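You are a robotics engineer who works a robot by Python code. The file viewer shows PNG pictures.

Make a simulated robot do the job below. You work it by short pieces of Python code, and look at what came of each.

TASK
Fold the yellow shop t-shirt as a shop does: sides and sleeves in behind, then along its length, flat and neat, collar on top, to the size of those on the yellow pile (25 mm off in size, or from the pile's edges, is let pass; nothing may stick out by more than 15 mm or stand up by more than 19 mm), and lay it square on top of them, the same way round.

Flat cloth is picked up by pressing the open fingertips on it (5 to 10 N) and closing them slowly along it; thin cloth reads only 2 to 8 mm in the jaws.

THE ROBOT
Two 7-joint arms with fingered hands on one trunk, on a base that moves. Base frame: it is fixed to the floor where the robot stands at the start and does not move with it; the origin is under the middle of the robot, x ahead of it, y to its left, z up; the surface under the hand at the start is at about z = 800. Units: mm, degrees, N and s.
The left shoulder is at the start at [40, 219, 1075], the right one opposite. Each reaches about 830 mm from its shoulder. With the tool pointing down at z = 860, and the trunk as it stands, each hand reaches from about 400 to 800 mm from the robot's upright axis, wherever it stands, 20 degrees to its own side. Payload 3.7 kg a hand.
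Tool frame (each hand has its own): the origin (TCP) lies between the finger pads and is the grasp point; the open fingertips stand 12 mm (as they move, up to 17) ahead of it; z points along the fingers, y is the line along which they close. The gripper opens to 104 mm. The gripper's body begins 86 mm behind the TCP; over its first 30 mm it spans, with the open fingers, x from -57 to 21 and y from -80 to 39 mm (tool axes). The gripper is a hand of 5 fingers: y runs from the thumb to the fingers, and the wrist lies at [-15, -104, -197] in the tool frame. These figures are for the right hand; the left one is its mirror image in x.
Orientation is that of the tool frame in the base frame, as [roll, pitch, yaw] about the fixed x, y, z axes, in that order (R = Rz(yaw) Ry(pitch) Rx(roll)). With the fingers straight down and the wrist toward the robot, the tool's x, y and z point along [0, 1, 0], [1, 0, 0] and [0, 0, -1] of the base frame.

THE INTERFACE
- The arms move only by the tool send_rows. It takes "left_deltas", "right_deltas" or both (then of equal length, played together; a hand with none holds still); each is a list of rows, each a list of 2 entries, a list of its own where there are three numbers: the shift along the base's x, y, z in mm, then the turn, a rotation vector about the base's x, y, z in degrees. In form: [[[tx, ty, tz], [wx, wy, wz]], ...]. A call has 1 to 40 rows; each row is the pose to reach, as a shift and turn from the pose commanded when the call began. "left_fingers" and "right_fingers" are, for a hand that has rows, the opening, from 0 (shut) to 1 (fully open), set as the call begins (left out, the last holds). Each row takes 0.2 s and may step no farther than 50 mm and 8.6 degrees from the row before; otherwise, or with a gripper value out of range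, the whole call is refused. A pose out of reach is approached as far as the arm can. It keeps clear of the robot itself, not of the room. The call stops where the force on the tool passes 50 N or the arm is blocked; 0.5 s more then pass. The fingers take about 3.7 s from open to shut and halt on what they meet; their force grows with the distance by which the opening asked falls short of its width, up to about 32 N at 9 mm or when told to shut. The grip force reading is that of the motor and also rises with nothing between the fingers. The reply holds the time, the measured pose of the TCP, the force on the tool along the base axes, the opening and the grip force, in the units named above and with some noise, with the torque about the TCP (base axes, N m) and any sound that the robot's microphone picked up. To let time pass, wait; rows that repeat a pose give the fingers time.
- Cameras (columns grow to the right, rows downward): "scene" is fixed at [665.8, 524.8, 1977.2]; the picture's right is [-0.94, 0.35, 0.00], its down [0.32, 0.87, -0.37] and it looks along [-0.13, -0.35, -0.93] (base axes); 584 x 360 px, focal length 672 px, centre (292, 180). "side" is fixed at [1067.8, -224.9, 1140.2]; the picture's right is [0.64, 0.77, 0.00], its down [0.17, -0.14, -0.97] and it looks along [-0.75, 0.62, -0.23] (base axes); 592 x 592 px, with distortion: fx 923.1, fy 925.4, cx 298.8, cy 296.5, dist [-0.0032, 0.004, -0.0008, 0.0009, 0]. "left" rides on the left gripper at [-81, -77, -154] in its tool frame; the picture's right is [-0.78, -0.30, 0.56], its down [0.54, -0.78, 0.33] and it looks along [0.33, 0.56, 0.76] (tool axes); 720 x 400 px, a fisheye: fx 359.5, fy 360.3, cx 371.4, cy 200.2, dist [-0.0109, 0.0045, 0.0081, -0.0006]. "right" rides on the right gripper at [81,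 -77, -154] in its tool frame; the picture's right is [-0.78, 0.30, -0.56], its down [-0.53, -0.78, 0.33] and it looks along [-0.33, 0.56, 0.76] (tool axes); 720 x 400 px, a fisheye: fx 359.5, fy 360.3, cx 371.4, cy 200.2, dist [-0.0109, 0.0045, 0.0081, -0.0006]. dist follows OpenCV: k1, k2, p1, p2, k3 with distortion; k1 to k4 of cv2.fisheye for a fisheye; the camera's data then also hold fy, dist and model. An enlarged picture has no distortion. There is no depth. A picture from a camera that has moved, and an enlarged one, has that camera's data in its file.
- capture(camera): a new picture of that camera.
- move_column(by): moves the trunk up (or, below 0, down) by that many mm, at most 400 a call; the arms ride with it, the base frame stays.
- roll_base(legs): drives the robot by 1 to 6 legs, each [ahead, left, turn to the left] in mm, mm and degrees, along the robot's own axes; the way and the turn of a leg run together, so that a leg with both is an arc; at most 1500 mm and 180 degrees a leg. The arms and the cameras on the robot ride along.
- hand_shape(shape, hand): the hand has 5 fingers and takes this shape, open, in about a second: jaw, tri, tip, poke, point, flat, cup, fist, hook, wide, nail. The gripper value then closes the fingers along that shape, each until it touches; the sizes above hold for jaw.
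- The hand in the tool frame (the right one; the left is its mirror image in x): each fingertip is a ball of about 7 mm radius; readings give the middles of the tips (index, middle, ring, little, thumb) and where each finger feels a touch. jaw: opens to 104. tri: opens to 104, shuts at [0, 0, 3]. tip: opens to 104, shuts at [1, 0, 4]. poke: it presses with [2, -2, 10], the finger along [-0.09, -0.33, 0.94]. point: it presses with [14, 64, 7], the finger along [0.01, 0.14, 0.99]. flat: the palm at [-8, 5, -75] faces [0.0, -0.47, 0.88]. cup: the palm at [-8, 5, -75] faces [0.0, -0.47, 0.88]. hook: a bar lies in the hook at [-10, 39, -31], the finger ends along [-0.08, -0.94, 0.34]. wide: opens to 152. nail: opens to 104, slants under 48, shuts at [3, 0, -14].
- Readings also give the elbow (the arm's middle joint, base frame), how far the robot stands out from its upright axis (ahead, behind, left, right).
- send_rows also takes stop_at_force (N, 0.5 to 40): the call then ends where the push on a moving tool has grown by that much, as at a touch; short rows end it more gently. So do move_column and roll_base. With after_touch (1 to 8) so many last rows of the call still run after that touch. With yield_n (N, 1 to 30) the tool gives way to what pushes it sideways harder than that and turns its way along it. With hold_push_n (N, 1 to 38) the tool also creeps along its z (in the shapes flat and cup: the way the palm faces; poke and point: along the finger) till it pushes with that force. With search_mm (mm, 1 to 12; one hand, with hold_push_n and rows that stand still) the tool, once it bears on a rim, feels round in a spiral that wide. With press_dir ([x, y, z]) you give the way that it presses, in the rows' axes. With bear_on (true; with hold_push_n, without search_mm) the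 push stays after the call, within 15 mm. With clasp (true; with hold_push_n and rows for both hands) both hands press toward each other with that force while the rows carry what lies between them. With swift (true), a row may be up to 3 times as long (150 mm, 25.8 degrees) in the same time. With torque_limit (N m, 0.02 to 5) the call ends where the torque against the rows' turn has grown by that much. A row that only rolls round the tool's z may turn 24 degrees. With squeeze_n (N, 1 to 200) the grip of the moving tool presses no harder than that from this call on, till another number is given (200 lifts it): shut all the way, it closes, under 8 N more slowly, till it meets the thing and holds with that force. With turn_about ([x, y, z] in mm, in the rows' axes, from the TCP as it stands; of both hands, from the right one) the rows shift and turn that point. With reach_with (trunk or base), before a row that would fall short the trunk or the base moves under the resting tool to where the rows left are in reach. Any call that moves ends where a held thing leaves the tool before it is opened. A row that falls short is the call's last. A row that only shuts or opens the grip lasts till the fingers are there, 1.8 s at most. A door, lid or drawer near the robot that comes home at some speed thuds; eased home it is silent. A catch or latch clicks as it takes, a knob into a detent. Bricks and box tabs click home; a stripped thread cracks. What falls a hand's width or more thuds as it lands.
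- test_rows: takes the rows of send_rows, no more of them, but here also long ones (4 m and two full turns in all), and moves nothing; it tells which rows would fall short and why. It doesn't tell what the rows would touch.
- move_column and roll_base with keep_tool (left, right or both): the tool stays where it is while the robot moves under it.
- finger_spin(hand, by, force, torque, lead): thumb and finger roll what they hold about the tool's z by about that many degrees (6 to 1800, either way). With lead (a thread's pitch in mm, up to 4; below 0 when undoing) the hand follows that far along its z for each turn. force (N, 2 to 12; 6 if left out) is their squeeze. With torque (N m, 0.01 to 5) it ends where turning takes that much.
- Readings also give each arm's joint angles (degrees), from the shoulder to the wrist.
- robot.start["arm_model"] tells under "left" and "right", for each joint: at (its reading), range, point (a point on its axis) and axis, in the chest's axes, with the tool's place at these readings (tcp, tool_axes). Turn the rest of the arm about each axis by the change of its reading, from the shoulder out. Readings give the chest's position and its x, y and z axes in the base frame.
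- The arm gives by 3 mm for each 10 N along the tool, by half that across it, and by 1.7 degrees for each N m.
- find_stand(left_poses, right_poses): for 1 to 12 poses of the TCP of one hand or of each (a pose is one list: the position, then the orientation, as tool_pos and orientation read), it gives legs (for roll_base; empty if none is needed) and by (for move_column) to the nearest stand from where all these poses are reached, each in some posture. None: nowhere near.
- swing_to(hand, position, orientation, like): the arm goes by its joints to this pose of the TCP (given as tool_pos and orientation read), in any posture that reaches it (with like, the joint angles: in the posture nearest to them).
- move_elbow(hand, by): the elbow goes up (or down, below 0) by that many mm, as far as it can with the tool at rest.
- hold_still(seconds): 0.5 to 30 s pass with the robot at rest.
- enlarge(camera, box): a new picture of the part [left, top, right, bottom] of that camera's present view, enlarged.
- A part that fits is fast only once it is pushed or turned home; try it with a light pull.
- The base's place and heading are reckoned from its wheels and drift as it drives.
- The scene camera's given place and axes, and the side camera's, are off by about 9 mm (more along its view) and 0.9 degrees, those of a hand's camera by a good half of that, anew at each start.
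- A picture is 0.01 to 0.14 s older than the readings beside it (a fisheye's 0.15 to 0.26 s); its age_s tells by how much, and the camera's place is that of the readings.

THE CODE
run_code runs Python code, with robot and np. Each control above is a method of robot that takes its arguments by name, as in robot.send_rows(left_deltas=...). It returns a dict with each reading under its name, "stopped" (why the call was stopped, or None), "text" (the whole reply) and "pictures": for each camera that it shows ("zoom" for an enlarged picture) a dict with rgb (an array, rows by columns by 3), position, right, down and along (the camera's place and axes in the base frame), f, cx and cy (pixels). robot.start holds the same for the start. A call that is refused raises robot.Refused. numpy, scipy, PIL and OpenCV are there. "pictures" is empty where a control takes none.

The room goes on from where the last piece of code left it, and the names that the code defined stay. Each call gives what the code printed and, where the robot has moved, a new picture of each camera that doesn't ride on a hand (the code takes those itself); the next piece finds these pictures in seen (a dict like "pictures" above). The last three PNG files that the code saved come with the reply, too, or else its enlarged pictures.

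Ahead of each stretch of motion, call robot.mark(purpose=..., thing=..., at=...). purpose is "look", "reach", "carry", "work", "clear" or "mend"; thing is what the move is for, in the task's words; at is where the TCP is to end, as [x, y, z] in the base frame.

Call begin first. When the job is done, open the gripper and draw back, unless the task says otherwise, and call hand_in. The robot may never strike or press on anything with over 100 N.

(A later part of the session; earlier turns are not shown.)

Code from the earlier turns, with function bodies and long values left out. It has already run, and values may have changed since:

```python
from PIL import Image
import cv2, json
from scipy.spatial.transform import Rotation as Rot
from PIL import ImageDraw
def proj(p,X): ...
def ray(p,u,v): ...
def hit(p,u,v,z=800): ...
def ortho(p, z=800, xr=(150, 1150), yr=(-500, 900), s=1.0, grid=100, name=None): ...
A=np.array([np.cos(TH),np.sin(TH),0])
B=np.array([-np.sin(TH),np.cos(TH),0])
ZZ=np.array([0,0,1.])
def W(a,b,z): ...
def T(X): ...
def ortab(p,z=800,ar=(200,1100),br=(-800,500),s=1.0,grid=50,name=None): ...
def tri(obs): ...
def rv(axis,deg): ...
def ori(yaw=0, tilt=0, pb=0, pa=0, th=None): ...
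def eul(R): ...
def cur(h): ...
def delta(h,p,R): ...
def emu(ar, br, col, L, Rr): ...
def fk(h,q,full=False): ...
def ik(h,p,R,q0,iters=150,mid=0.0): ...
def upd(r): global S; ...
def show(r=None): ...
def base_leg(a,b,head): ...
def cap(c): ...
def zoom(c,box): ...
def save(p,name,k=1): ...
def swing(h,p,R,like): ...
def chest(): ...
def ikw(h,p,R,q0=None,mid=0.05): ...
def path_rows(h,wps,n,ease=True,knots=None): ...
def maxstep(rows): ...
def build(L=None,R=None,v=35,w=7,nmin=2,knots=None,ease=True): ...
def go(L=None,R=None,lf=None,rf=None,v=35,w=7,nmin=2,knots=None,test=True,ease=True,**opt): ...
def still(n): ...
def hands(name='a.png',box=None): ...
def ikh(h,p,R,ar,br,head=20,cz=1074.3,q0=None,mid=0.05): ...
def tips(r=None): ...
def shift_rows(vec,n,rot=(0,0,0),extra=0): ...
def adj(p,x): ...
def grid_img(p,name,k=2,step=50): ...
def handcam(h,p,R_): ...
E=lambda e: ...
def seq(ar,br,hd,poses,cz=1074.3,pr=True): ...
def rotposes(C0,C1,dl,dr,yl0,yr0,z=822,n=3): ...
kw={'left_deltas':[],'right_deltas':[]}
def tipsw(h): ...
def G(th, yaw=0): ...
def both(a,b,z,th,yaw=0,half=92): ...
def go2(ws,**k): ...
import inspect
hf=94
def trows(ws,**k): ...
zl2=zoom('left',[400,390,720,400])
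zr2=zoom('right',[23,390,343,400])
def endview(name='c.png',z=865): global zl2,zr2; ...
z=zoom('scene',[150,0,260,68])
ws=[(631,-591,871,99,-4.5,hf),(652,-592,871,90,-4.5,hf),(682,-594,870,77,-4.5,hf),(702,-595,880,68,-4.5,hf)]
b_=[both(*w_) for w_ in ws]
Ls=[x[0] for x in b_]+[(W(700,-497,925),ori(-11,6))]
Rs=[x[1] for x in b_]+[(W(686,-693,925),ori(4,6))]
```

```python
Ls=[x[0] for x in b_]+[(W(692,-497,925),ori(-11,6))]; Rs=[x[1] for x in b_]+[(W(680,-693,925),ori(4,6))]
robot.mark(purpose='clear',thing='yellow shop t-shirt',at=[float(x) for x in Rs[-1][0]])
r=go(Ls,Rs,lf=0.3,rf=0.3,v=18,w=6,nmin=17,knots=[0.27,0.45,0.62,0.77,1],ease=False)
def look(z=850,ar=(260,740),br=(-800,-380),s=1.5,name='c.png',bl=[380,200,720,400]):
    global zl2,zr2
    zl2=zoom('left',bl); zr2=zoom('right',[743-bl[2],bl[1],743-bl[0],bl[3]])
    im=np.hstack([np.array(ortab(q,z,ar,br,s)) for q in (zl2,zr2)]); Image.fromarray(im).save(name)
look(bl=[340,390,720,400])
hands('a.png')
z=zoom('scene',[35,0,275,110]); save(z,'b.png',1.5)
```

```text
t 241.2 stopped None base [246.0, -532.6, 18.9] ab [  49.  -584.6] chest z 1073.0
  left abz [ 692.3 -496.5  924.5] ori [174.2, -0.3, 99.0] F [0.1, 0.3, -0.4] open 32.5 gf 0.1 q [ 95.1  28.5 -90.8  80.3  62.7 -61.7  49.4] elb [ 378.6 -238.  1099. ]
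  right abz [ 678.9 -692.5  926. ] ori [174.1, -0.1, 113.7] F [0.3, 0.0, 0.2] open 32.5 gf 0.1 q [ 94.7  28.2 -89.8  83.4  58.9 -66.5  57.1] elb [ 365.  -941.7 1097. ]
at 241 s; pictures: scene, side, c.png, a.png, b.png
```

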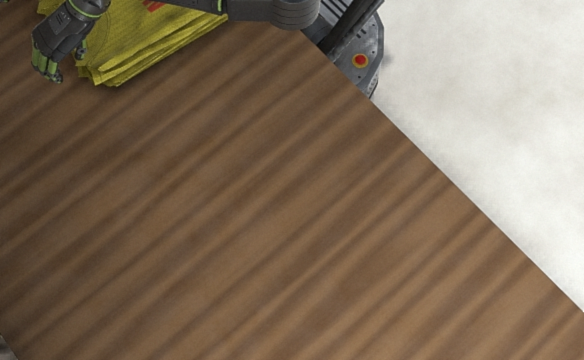

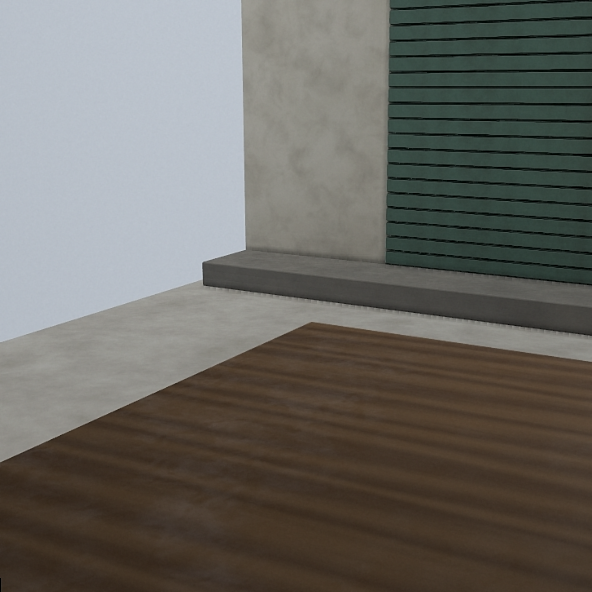

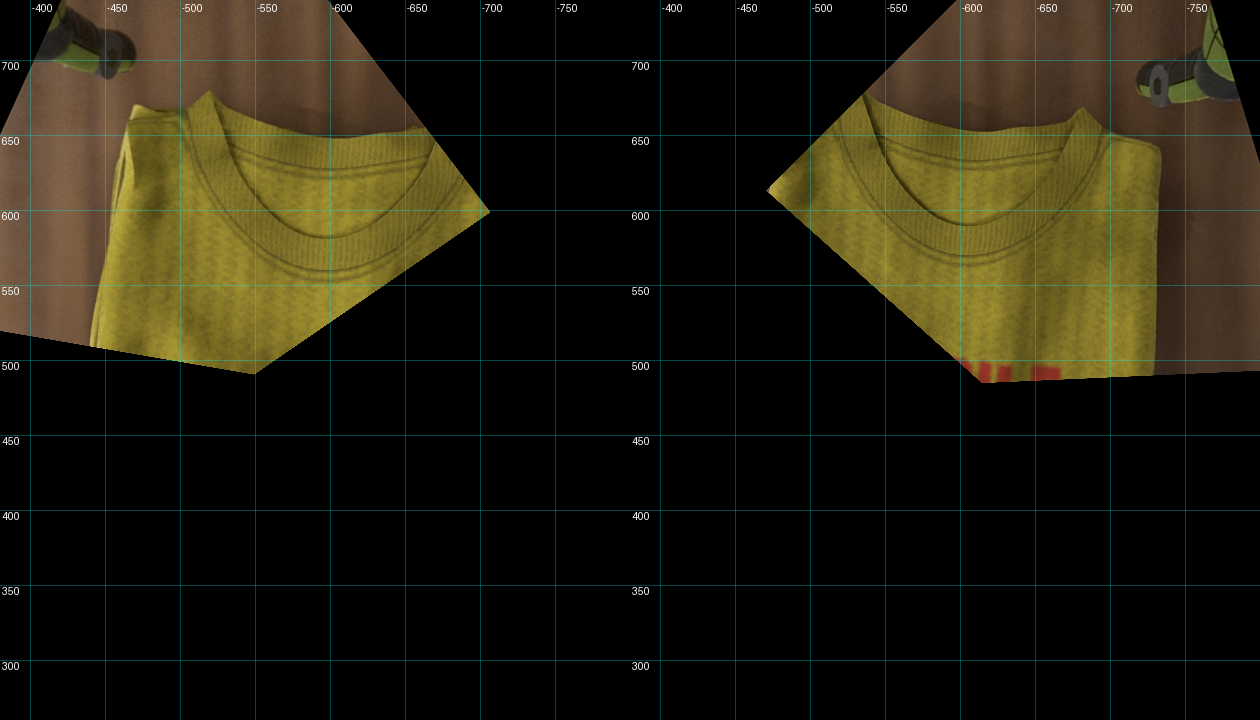

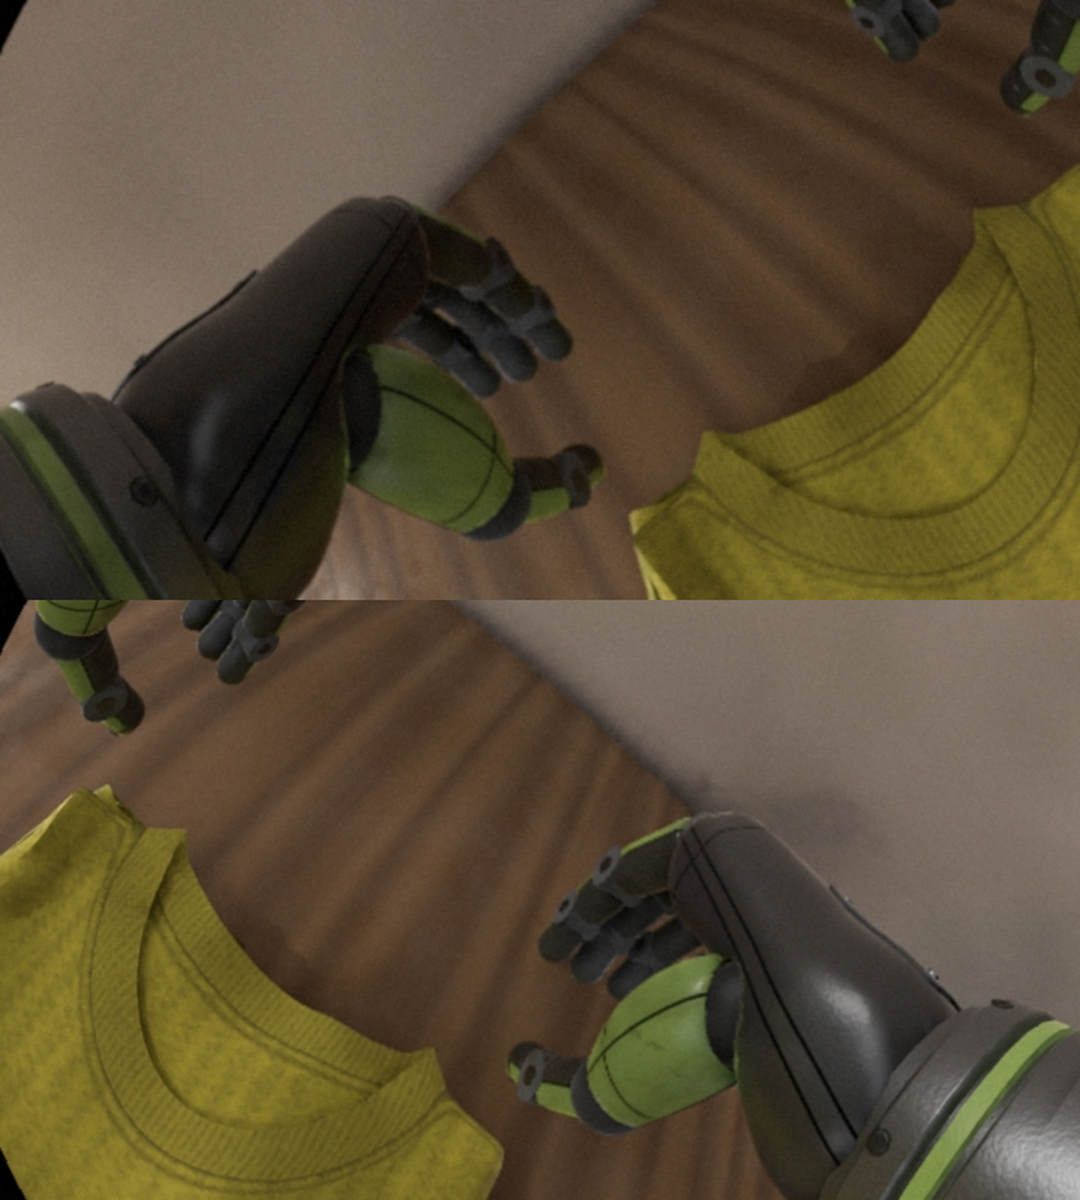

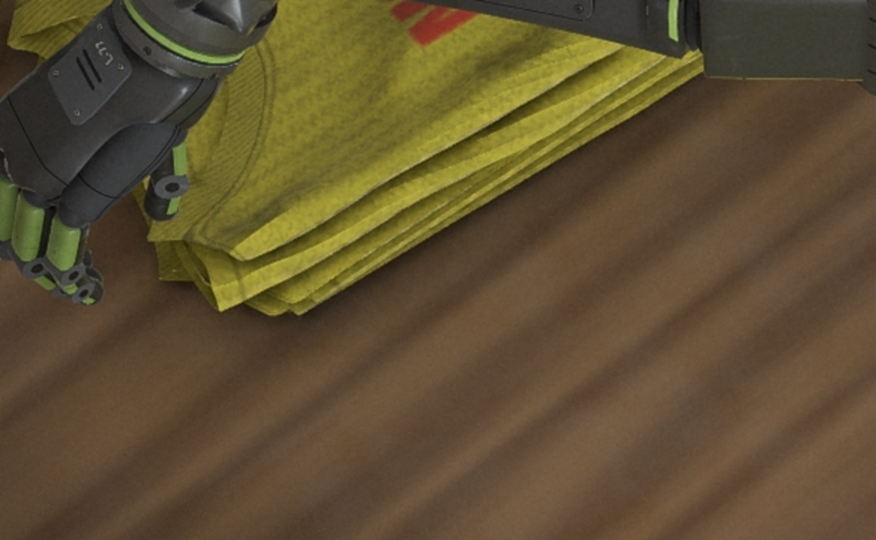

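```python
from scipy.optimize import least_squares
from scipy.ndimage import gaussian_filter, uniform_filter, median_filter
def rotcam(p,w):
    q=dict(p); Rm=Rot.from_rotvec(np.radians(w)).as_matrix()
    for k_ in ('right','down','along'): q[k_]=Rm@np.array(p[k_],float)
    return q
def orth(p,z,ar,br,s):
    xs=np.arange(ar[1],ar[0],-1/s); ys=np.arange(br[1],br[0],-1/s); Y,X=np.meshgrid(ys,xs)
    uv=proj(p,X[...,None]*A+Y[...,None]*B+z*ZZ).astype(np.float32)
    g=p['g'] if 'g' in p else np.log(p['rgb'].astype(np.float32)[...,:2].sum(-1)+8)
    H,Wd=g.shape; ok=(uv[...,0]>1)&(uv[...,0]<Wd-2)&(uv[...,1]>1)&(uv[...,1]<H-2)
    return cv2.remap(g,uv[...,0],uv[...,1],cv2.INTER_LINEAR),ok
def avgzoom(c,box,n=1):
    ps=[zoom(c,box) for i in range(n)]; p=dict(ps[0]); f=np.mean([q['rgb'].astype(np.float32) for q in ps],0)
    p['g']=np.log(f[...,:2].sum(-1)+8).astype(np.float32); p['rgb']=f.astype(np.uint8); return p
cl=avgzoom('left',[390,100,720,400],2); cr=avgzoom('right',[23,100,353,400],2)
Image.fromarray(np.hstack([cl['rgb'],cr['rgb']])).save('a.png')
print(T(cl['position']),T(cr['position']))
z=zoom('scene',[70,30,170,92]); save(z,'b.png',1.7)
```

```text
[ 585.7 -559.4 1069.9] [ 581.1 -618.1 1071.3]
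at 241 s; pictures: a.png, b.png
```

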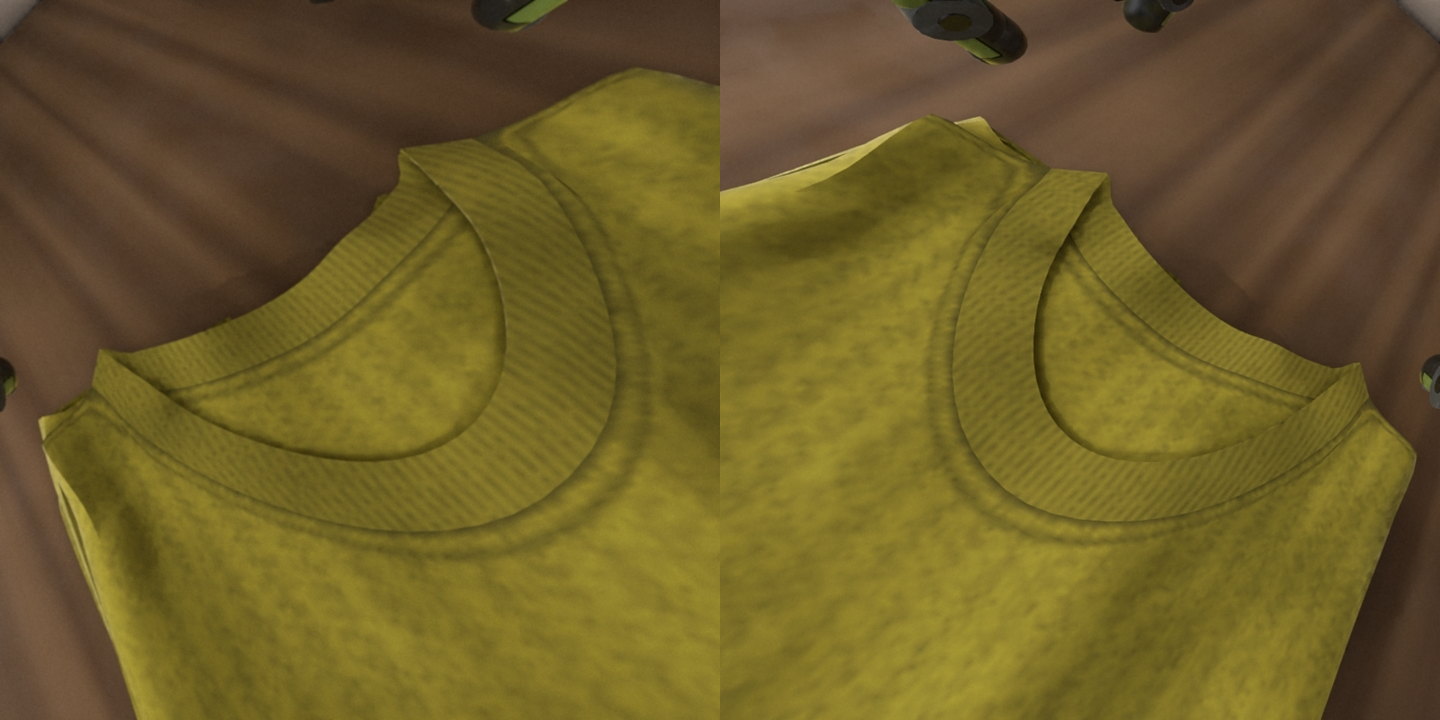

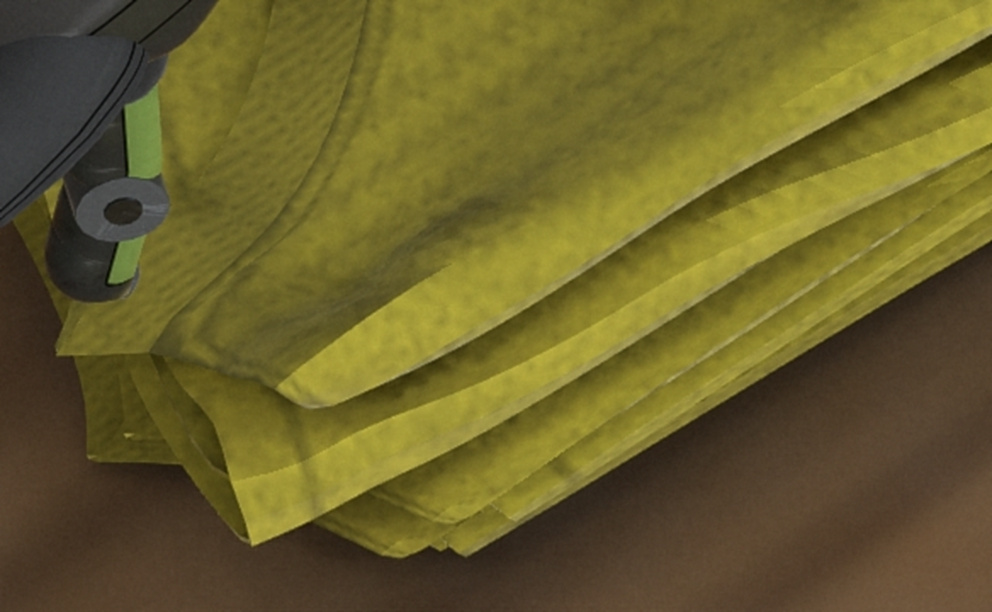

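```python
zs=z
for nm,a_,b_,s_ in [('L tip',(100,348),(1107,172),(57,353)),('L rib seam',(93,387),(1050,169),(152,352)),('L shoulder',(44,445),(928,115),(278,388)),('L hem',(39,418),(982,117),(233,482)),('R tip',(400,150),(1360,362),None),('R rib seam',(476,138),(1368,400),None),('R shoulder',(638,68),(1416,457),None),('L x',(165,392),(1073,238),None),('R x',(457,205),(1313,397),None)]:
    X,e=tri([(cl,*a_),(cr,b_[0]-720,b_[1])]); out=f'{nm} {T(X).round(1)} {np.round(e,1)}'
    if s_:
        X,e=tri([(cl,*a_),(cr,b_[0]-720,b_[1]),(zs,s_[0]/1.7,s_[1]/1.7)]); out+=f' with scene {T(X).round(1)} {np.round(e,1)}'
    print(out)
def sweep(p,q,zs_,ar,br,s=1.0,win=21,hp=5):
    C=[]
    for z_ in zs_:
        a_,o1=orth(p,z_,ar,br,s); b_,o2=orth(q,z_,ar,br,s)
        a_=gaussian_filter(a_,0.8*s)-gaussian_filter(a_,hp*s); b_=gaussian_filter(b_,0.8*s)-gaussian_filter(b_,hp*s)
        a_=a_/np.sqrt(gaussian_filter(a_*a_,3*s)+1e-5); b_=b_/np.sqrt(gaussian_filter(b_*b_,3*s)+1e-5)
        g=lambda x: gaussian_filter(x,win*s/3)
        c=g(a_*b_)/np.sqrt(g(a_*a_)*g(b_*b_)+1e-9); c[~(o1&o2)]=-1; C.append(c)
    C=np.array(C); return np.array(zs_)[C.argmax(0)],C.max(0)
# relative pitch between the two cameras
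best=[]
for w_ in np.arange(-3,3.1,0.5):
    Z,Cm=sweep(rotcam(cl,-B*w_/2),rotcam(cr,B*w_/2),np.arange(835,895,4.),(540,650),(-690,-500),1.0)
    best.append((round(float(w_),2),round(float(Cm[Cm>-1].mean()),3)))
print(best)
```

```text
L tip [ 707.7 -510.   793.5] [3.2 3.2] with scene [ 682.4 -526.1  849.6] [6.7 6.3 1.2]
L rib seam [ 692.3 -490.6  790.4] [4. 4.] with scene [ 668.2 -512.4  852.2] [7.5 7.  1.2]
L shoulder [ 679.9 -444.2  798.5] [4.8 4.8] with scene [ 655.8 -480.2  866.4] [8.1 7.7 1.1]
L hem [ 708.7 -435.5  763.5] [4.3 4.3] with scene [ 672.8 -479.   850.9] [8.5 8.4 1.2]
R tip [ 673.5 -685.7  834.5] [1.8 1.8]
R rib seam [ 653.9 -695.9  846.4] [1.2 1.2]
R shoulder [ 635.3 -724.4  865.8] [1.2 1.2]
L x [ 663.  -527.3  798.8] [5. 5.]
R x [ 639.1 -667.4  850.7] [3. 3.]
[(-3.0, 0.22), (-2.5, 0.21), (-2.0, 0.218), (-1.5, 0.225), (-1.0, 0.228), (-0.5, 0.238), (0.0, 0.257), (0.5, 0.295), (1.0, 0.337), (1.5, 0.365), (2.0, 0.341), (2.5, 0.313), (3.0, 0.248)]
at 241 s; pictures: none, as the robot has not moved
```

```python
Lp=(W(450,-415,960),ori(-22,10)); Rp=(W(436,-765,960),ori(18,10))
robot.mark(purpose='reach',thing='yellow shop t-shirt',at=[float(x) for x in Rp[0]])
r=go([Lp],[Rp],v=40)
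cl=avgzoom('left',[330,130,720,400],2); cr=avgzoom('right',[23,130,413,400],2)
Image.fromarray(np.hstack([cl['rgb'],cr['rgb']])).save('a.png')
print(T(cl['position']),T(cr['position']))
im=np.hstack([np.array(ortab(q,860,(260,740),(-800,-380),1.5)) for q in (cl,cr)]); Image.fromarray(im).save('c.png')
z=zoom('scene',[35,0,275,110]); save(z,'b.png',1.5)
```

```text
t 243.7 stopped None base [246.0, -532.6, 18.9] ab [  49.  -584.6] chest z 1073.7
  left abz [ 449.6 -414.8  960.4] ori [169.9, 0.3, 88.0] F [0.2, 0.2, -0.1] open 32.5 gf 0.1 q [101.6  69.5 -86.5 140.   65.8 -66.8  56.7] elb [ 221.   -77.3 1101.9]
  right abz [ 436.7 -765.1  960.1] ori [170.1, 0.2, 128.3] F [0.2, -0.1, 0.3] open 32.5 gf 0.1 q [101.2  68.5 -85.5 141.6  64.7 -69.7  59.8] elb [  206.3 -1093.5  1102.1]
[ 323.6 -451.4 1099.1] [ 313.4 -719.8 1098.1]
at 244 s; pictures: scene, side, a.png, c.png, b.png
```

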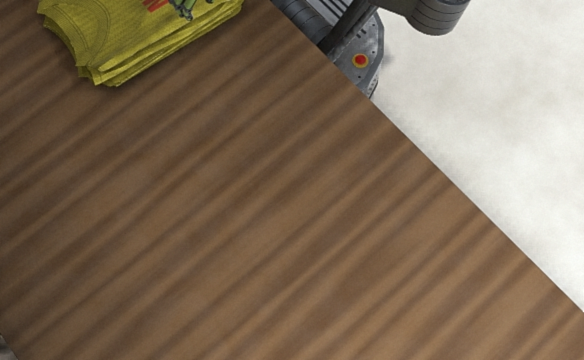

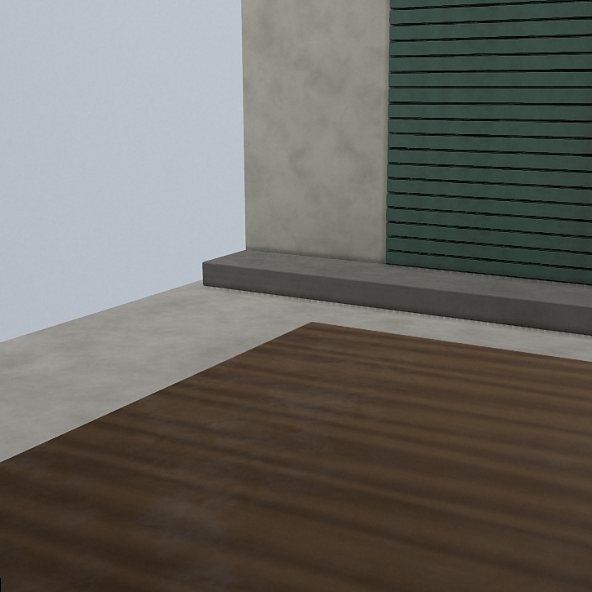

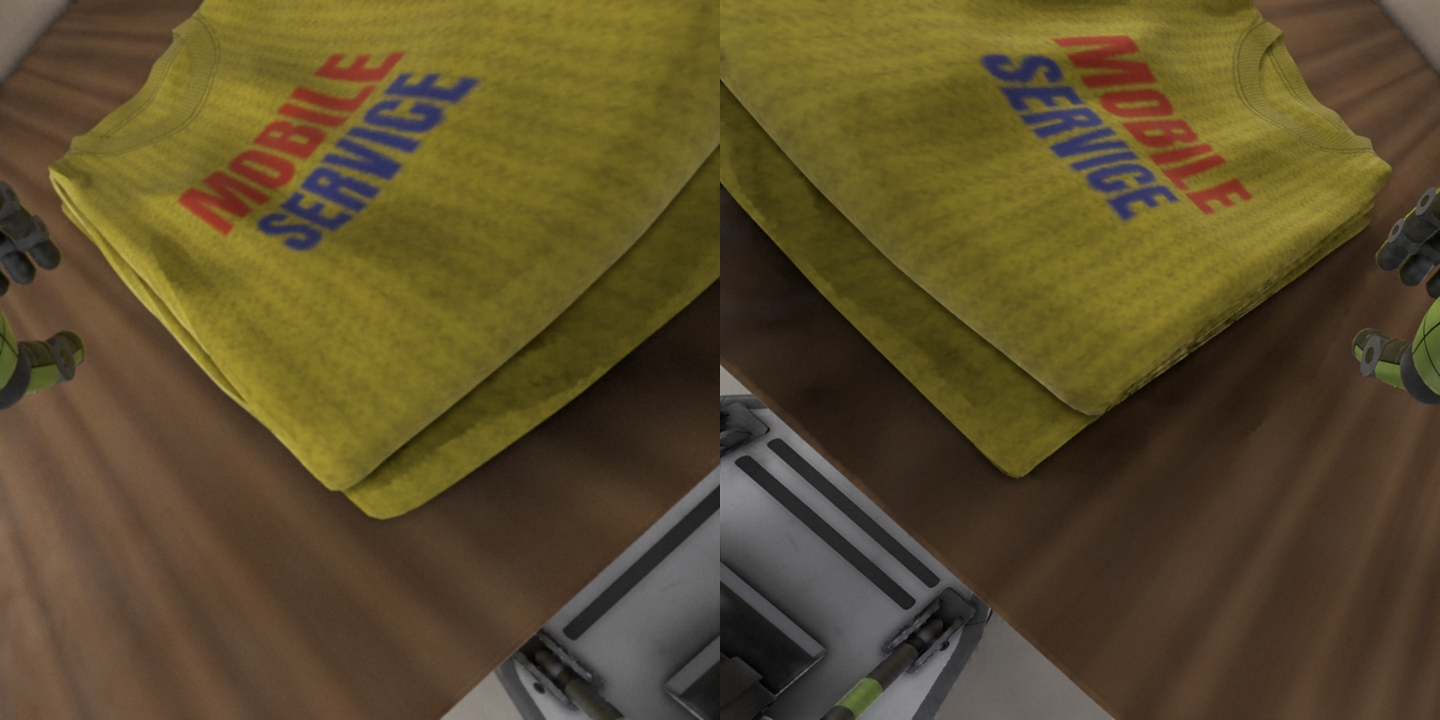

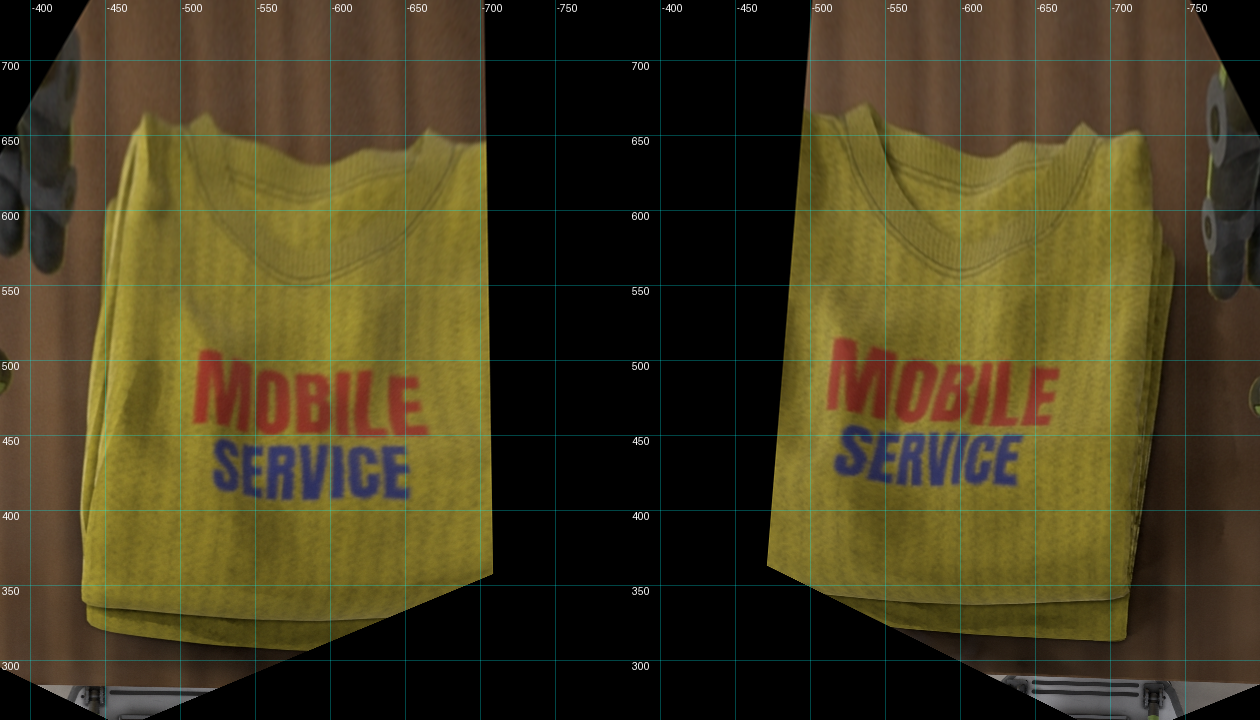

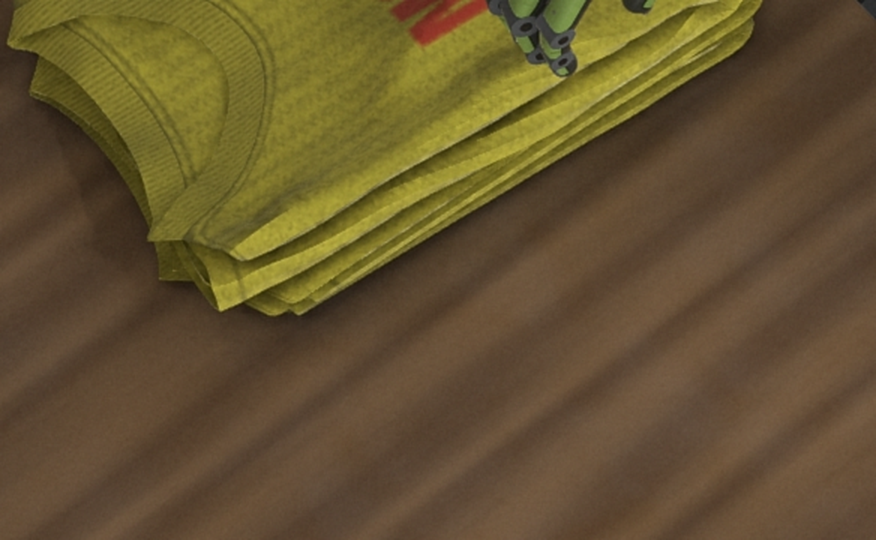

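```python
def multi(c,boxes,n=2): return [avgzoom(c,b,n) for b in boxes]
BL=[[480,60,720,330],[470,250,720,400],[400,130,600,330]]
CL=multi('left',BL); CR=multi('right',[[743-b[2],b[1],743-b[0],b[3]] for b in BL])
Image.fromarray(np.hstack([CL[0]['rgb'],CR[0]['rgb']])).save('a.png')
Image.fromarray(np.hstack([CL[1]['rgb'],CR[1]['rgb']])).save('b.png')
im=np.hstack([np.array(ortab(q,800,(240,1080),(-1060,-200),0.8)) for q in (cap('left'),cap('right'))]); Image.fromarray(im).save('c.png')
```

```text
at 244 s; pictures: a.png, b.png, c.png
```

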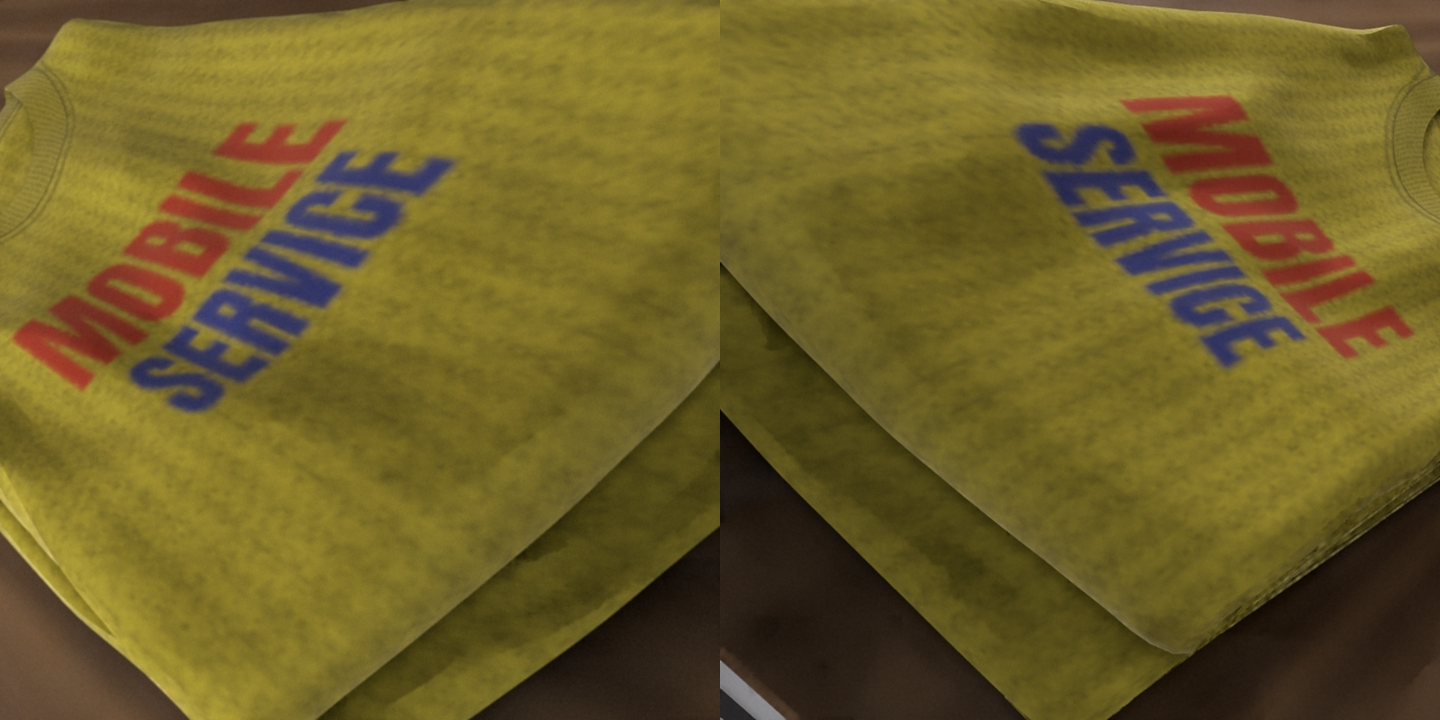

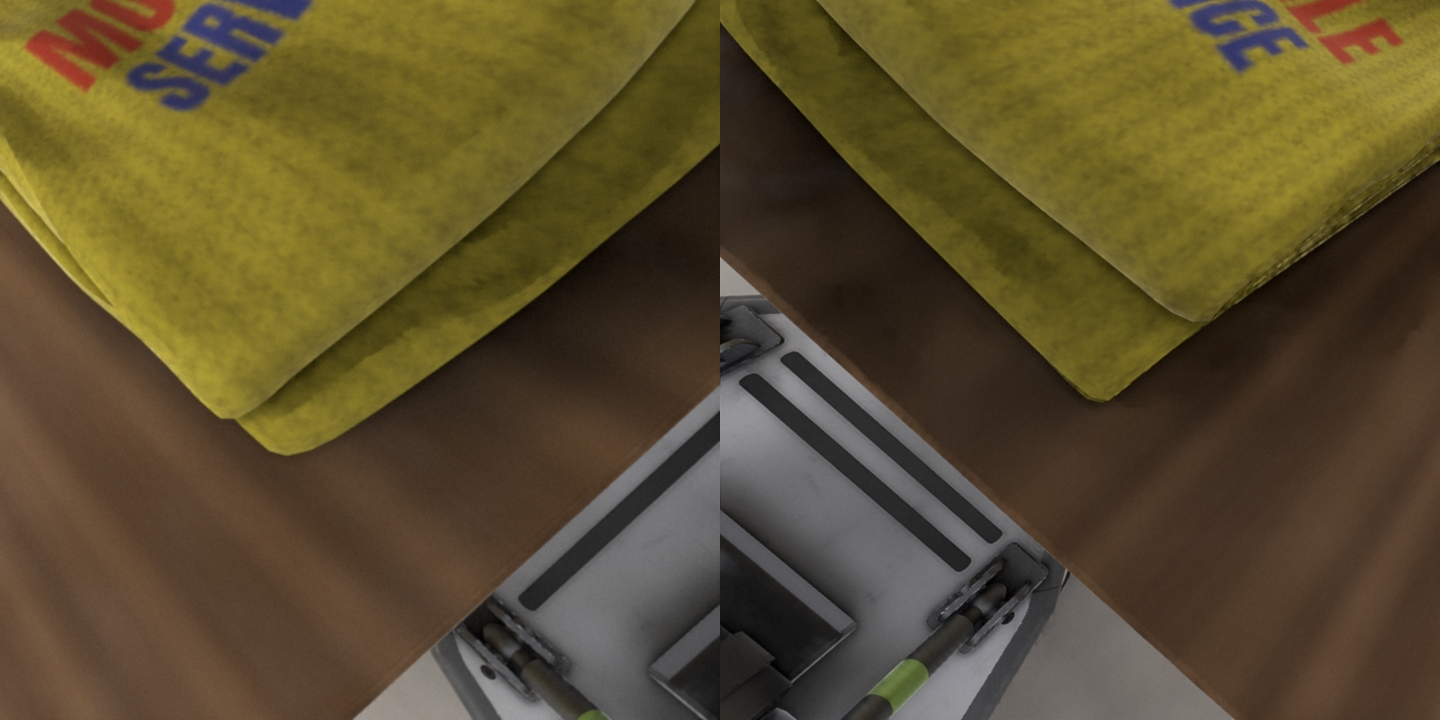

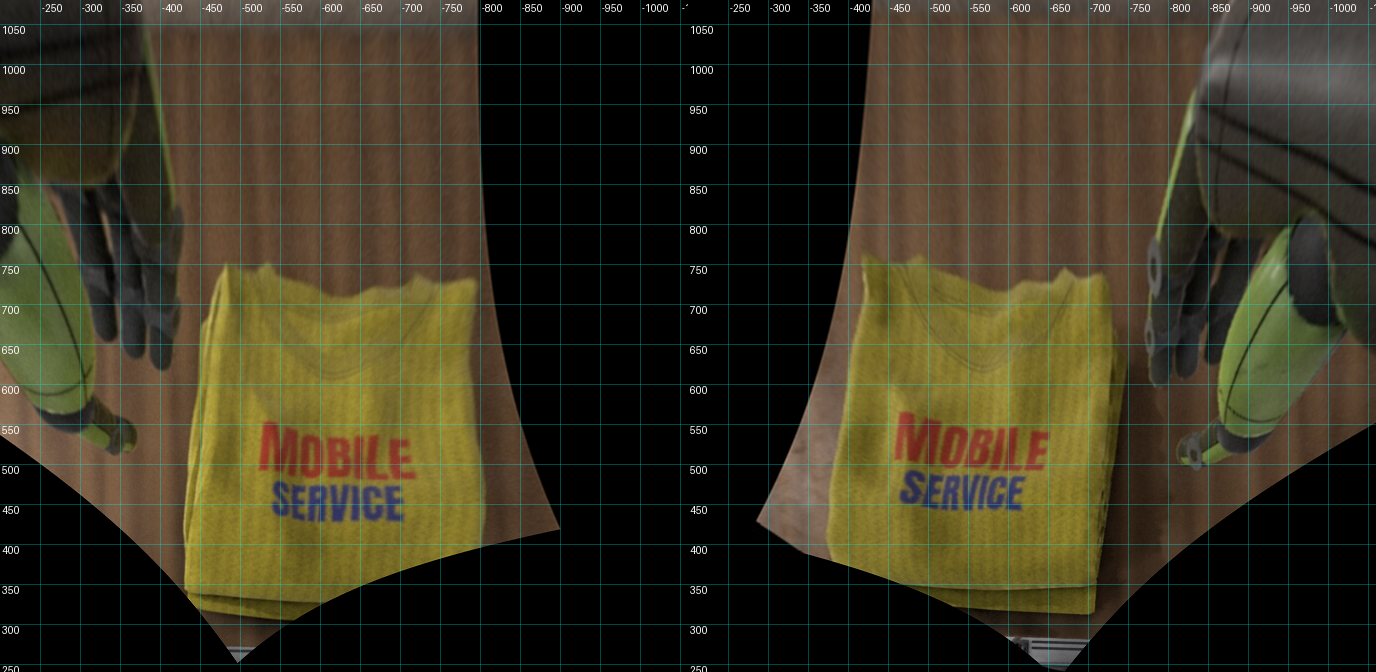

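```python
def orthm(ps,z,ar,br,s,hp=5):
    acc=None
    for p in ps:
        g,ok=orth(p,z,ar,br,s)
        w_=gaussian_filter(ok.astype(np.float32),4*s,mode='nearest'); w_=np.clip(w_-0.9,0,1)*10
        okf=ok.astype(np.float32); g=g*okf
        h=gaussian_filter(g,0.8*s)/np.maximum(gaussian_filter(okf,0.8*s),1e-3)-gaussian_filter(g,hp*s)/np.maximum(gaussian_filter(okf,hp*s),1e-3)
        if acc is None: acc=h*w_; ws_=w_
        else: acc+=h*w_; ws_=ws_+w_
    h=acc/np.maximum(ws_,1e-3); return h/np.sqrt(gaussian_filter(h*h,3*s)+1e-5),ws_>0.05
def sweepm(P,Q,zs_,ar,br,s=0.8,win=18,hp=5):
    C=[]
    for z_ in zs_:
        a_,o1=orthm(P,z_,ar,br,s,hp); b_,o2=orthm(Q,z_,ar,br,s,hp)
        g=lambda x: gaussian_filter(x,win*s/3)
        c=g(a_*b_)/np.sqrt(g(a_*a_)*g(b_*b_)+1e-9); c[~(o1&o2)]=-1; C.append(c)
    C=np.array(C); return np.array(zs_)[C.argmax(0)],C.max(0),C
fl=cap('left'); fr=cap('right')
def rc(ps,w): return [rotcam(p,w) for p in ps]
import time; t0=time.time()
# point matches for the relative turn
M=[((12,340),(1232,97)),((82,390),(1121,101)),((264,121),(1414,338)),((348,120),(1350,358)),((455,161),(1231,368)),((359,151),(1308,341))]
obs=[((CL[0],*a_),(CR[0],b_[0]-720,b_[1])) for a_,b_ in M]
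obs+=[((cl,77,137),(cr,1283-720,33)),((cl,173,32),(cr,1369-720,139))]
for o in obs: X,e=tri(o); print(T(X).round(1),np.round(e,1))
for wa in np.arange(-1.5,1.6,0.5):
    a_,o1=orthm([rotcam(fl,A*wa/2)],800,(780,1000),(-760,-480),0.6,hp=25); b_,o2=orthm([rotcam(fr,-A*wa/2)],800,(780,1000),(-760,-480),0.6,hp=25)
    print(wa,round(float(np.corrcoef(a_.mean(0),b_.mean(0))[0,1]),3))
```

```text
[ 514.2 -514.9  854.9] [3.8 3.8]
[ 464.6 -510.2  856.7] [4.2 4.2]
[ 488.9 -667.5  855.8] [5.4 5.4]
[ 450.2 -661.8  866.6] [4. 4.]
[ 407.6 -643.2  873. ] [4.4 4.4]
[ 438.9 -646.9  868.4] [5.5 5.5]
[ 693.8 -526.5  839.7] [3.6 3.6]
[ 677.4 -678.8  843. ] [2.5 2.5]
-1.5 0.643
-1.0 0.315
-0.5 -0.017
0.0 -0.297
0.5 -0.5
1.0 -0.617
1.5 -0.643
at 244 s; pictures: none, as the robot has not moved
```

```python
def prof(p,a0,a1,br=(-800,-420)):
    g,ok=orth(p,800,(a0,a1),br,1.0); m=g.mean(0); okc=ok.all(0)
    return m-gaussian_filter(m,25),okc
wood=[]
for a0 in (780,850,920,980):
    m1,o1=prof(fl,a0,a0+50,(-780,-450)); m2,o2=prof(fr,a0,a0+50,(-780,-450))
    sc=[(np.corrcoef(m1[40:-40],np.roll(m2,d)[40:-40])[0,1],d) for d in range(-35,36)]
    c,d=max(sc); print(a0,round(c,2),d); wood.append((a0+25,d))
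Image.fromarray(np.hstack([np.array(ortab(q,800,(740,1080),(-800,-420),1.6,grid=0)) for q in (fl,fr)])).point(lambda v:max(0,min(255,(v-50)*3))).save('a.png')
Image.fromarray(np.hstack([np.array(ortab(q,800,(230,360),(-800,-380),1.6)) for q in (cl,cr)])).save('b.png')
```

```text
780 0.98 -15
850 0.98 -16
920 0.97 -18
980 0.97 -19
at 244 s; pictures: a.png, b.png
```

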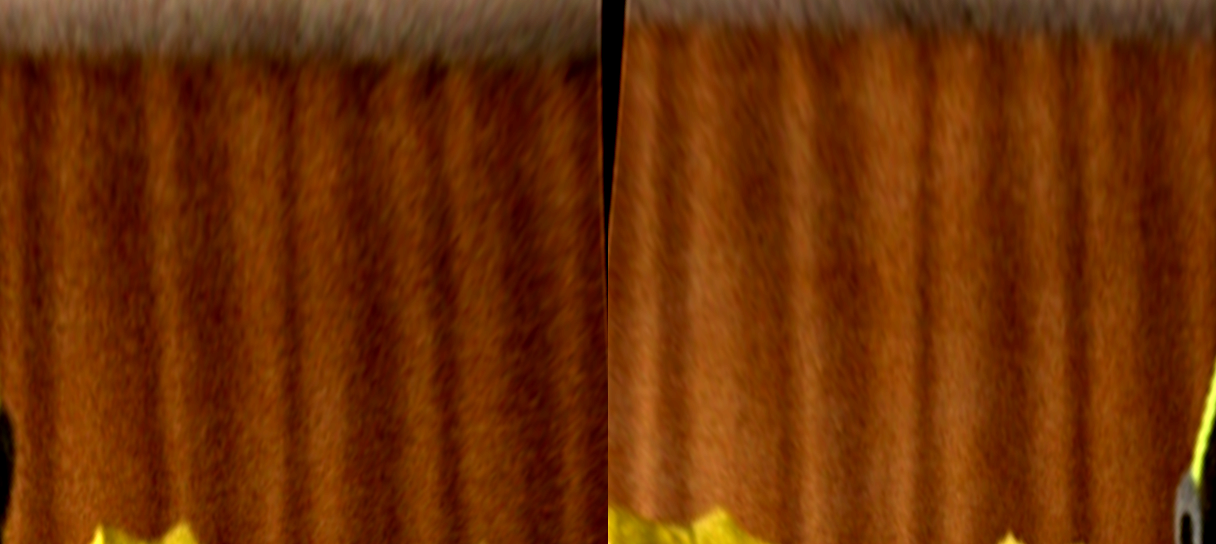

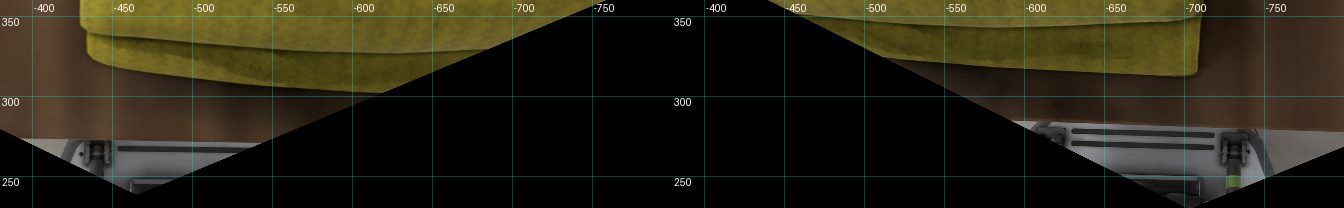

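```python
def corr(p,x,h):
    Rt=cur(h)[1] if 'Rt' not in p else p['Rt']
    q=rotcam(p,Rt@x[:3]); q['position']=np.array(p['position'],float)+Rt@x[3:6]; return q
def pix(p,a,b,z): return proj(p,W(a,b,z))
wobs=[(pix(fl,a_,-600,800),pix(fr,a_+10,-600+d,800)) for a_,d in wood]
fe=(pix(fl,1043,-600,800),pix(fr,1062,-610,800))
ne=[(cl,'left',pix(cl,274,-400,800)),(cl,'left',pix(cl,271.5,-530,800)),(cr,'right',pix(cr,284.5,-600,800)),(cr,'right',pix(cr,279,-780,800))]
def res(x):
    xl,xr=x[:6],x[6:12]; R_=[]
    for o in obs:
        pL=corr(o[0][0],xl,'left'); pR=corr(o[1][0],xr,'right')
        d1=ray(pL,*o[0][1:]); d2=ray(pR,*o[1][1:]); n=np.cross(d1,d2); n/=np.linalg.norm(n)
        R_.append(n@(pL['position']-pR['position'])/1.5)
    FL,FR=corr(fl,xl,'left'),corr(fr,xr,'right')
    for u1,u2 in wobs: R_.append((T(hit(FL,*u1))[1]-T(hit(FR,*u2))[1])/1.0)
    R_.append((T(hit(FL,*fe[0]))[0]-T(hit(FR,*fe[1]))[0])/4)
    for p,h,u in ne:
        P=T(hit(corr(p,xl if h=='left' else xr,h),*u)); R_.append((P[0]-(x[12]+x[13]*(P[1]+600)))/1.0)
    return np.r_[R_,xl[:3]/0.7,xl[3:]/3,xr[:3]/0.7,xr[3:]/3]
sol=least_squares(res,np.r_[np.zeros(12),278,0.02]); XC={'left':sol.x[:6],'right':sol.x[6:12]}; print(sol.x.round(2),sol.fun.round(1))
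for o in obs:
    X,e=tri([(corr(o[0][0],XC['left'],'left'),*o[0][1:]),(corr(o[1][0],XC['right'],'right'),*o[1][1:])]); print(T(X).round(1),np.round(e,1))
PL=[corr(p,XC['left'],'left') for p in CL+[cl]]; PR=[corr(p,XC['right'],'right') for p in CR+[cr]]
AR,BR=(290,700),(-760,-410)
Z,Cm,C=sweepm(PL,PR,np.arange(816,900,2.),AR,BR)
def showZ(Z,Cm,name='a.png',lo=830,hi=890,s=0.8,k=2.5):
    v=np.clip((Z-lo)/(hi-lo),0,1); im=cv2.applyColorMap((v*255).astype(np.uint8),cv2.COLORMAP_JET)[...,::-1].copy(); im[Cm<0.3]=40
    im=Image.fromarray(im).resize((int(im.shape[1]*k),int(im.shape[0]*k)),Image.NEAREST); d=ImageDraw.Draw(im)
    for a_ in range(AR[0]+10,AR[1],25):
        for b_ in range(BR[0]+10,BR[1],25):
            i,j=int((AR[1]-a_)*s),int((BR[1]-b_)*s)
            if Cm[i,j]>=0.3: d.text((j*k-8,i*k-5),str(int(Z[i,j]-800)),fill=(0,0,0))
    for a_ in range(300,AR[1],50): d.text((0,(AR[1]-a_)*s*k-5),str(a_),fill=(255,255,255))
    for b_ in range(-750,BR[1],50): d.text(((BR[1]-b_)*s*k-10,0),str(b_),fill=(255,255,255))
    im.save(name)
showZ(Z,Cm)
```

```text
[ -0.7   0.1  -0.1   0.6   3.5   2.1  -0.3   0.6  -0.7   2.   -3.   -2.3 278.8   0. ] [ 0.5  0.8 -1.7  0.6  0.6 -1.3 -0.5  1.2 -0.1 -0.4  0.3  0.2  0.1  0.1 -0.5  0.5 -0.1 -0.9  0.2 -0.2  0.2  1.2  0.7 -0.4  0.9 -1.   0.7 -1.  -0.8]
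[ 507.9 -512.5  865.5] [0.4 0.4]
[ 460.3 -508.2  866.6] [0.6 0.6]
[ 487.9 -662.2  861.2] [1.3 1.3]
[ 449.9 -656.9  871.3] [0.4 0.4]
[ 407.7 -639.   877.2] [0.4 0.4]
[ 438.7 -642.3  873. ] [1. 1.]
[ 679.7 -523.1  853.4] [0.4 0.4]
[ 669.9 -671.2  852.5] [0.9 0.9]
at 244 s; pictures: a.png
```

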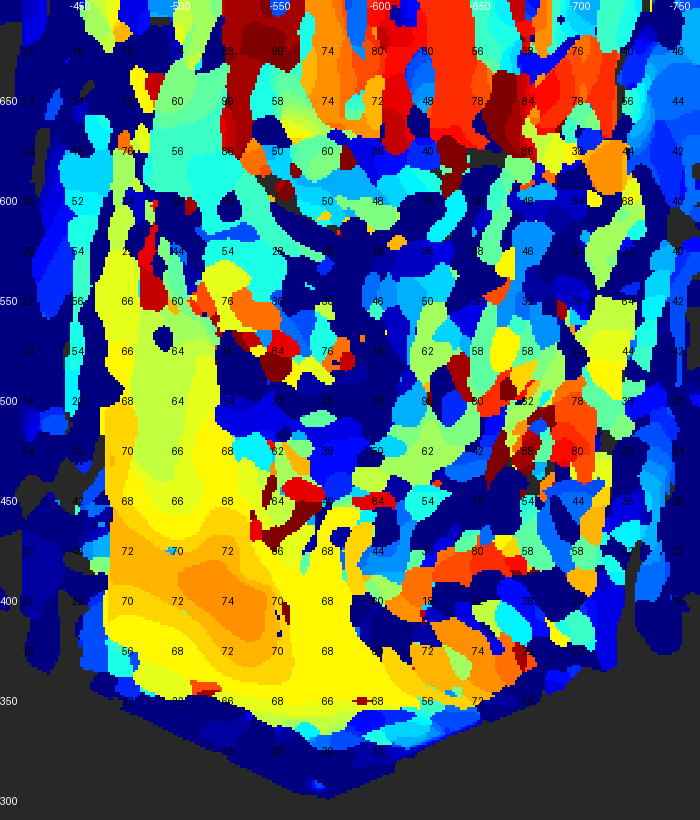

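```python
def sweep2(P,Q,zs_,ar,br,s=0.8,win=22,hp=5,ds=range(-4,5)):
    C=[];g=lambda x: gaussian_filter(x,win*s/3)
    for z_ in zs_:
        a_,o1=orthm(P,z_,ar,br,s,hp); b_,o2=orthm(Q,z_,ar,br,s,hp); ga=g(a_*a_); gb=g(b_*b_); row=[]
        for d in ds:
            c=g(a_*np.roll(b_,d,0))/np.sqrt(ga*np.roll(gb,d,0)+1e-9); c[~(o1&np.roll(o2,d,0))]=-1; row.append(c)
        C.append(row)
    C=np.array(C,dtype=np.float32); F=C.reshape(-1,*C.shape[2:]); i=F.argmax(0)
    return np.array(zs_)[i//len(ds)],np.array(list(ds))[i%len(ds)],F.max(0)
Z,D,Cm=sweep2(PL,PR,np.arange(824,896,1.5),AR,BR)
s=0.8; pts=[]
for a_ in range(340,660,12):
    for b_ in range(-710,-460,12):
        i,j=int((AR[1]-a_)*s),int((BR[1]-b_)*s)
        if Cm[i,j]>0.55 and Z[i-4:i+5,j-4:j+5].std()<2 and D[i-4:i+5,j-4:j+5].std()<0.7: pts.append((AR[1]-i/s,BR[1]-j/s,Z[i,j],D[i,j]))
print(len(pts))
for a0 in range(640,330,-40): print(a0,[round(float(np.median([p[3] for p in pts if abs(p[0]-a0)<20 and abs(p[1]-b0)<20] or [np.nan])),1) for b0 in range(-480,-720,-40)])
showZ(Z,Cm-0.1)
```

```text
265
640 [-2.5, -2.0, -3.0, -3.0, -4.0, -4.0]
600 [-2.0, -2.0, -3.0, -3.0, -4.0, -4.0]
560 [-2.0, -2.0, -2.0, -3.0, -4.0, -4.0]
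520 [-2.0, -2.0, -2.0, -3.0, -3.0, -3.0]
480 [-1.0, -2.0, -1.0, -4.0, -3.0, -3.0]
440 [-1.0, -1.0, -2.0, nan, -2.0, -2.5]
400 [-1.0, -1.0, -1.0, -1.0, -2.0, -2.0]
360 [0.0, 0.0, 0.0, -1.0, -1.0, -1.0]
at 244 s; pictures: a.png
```

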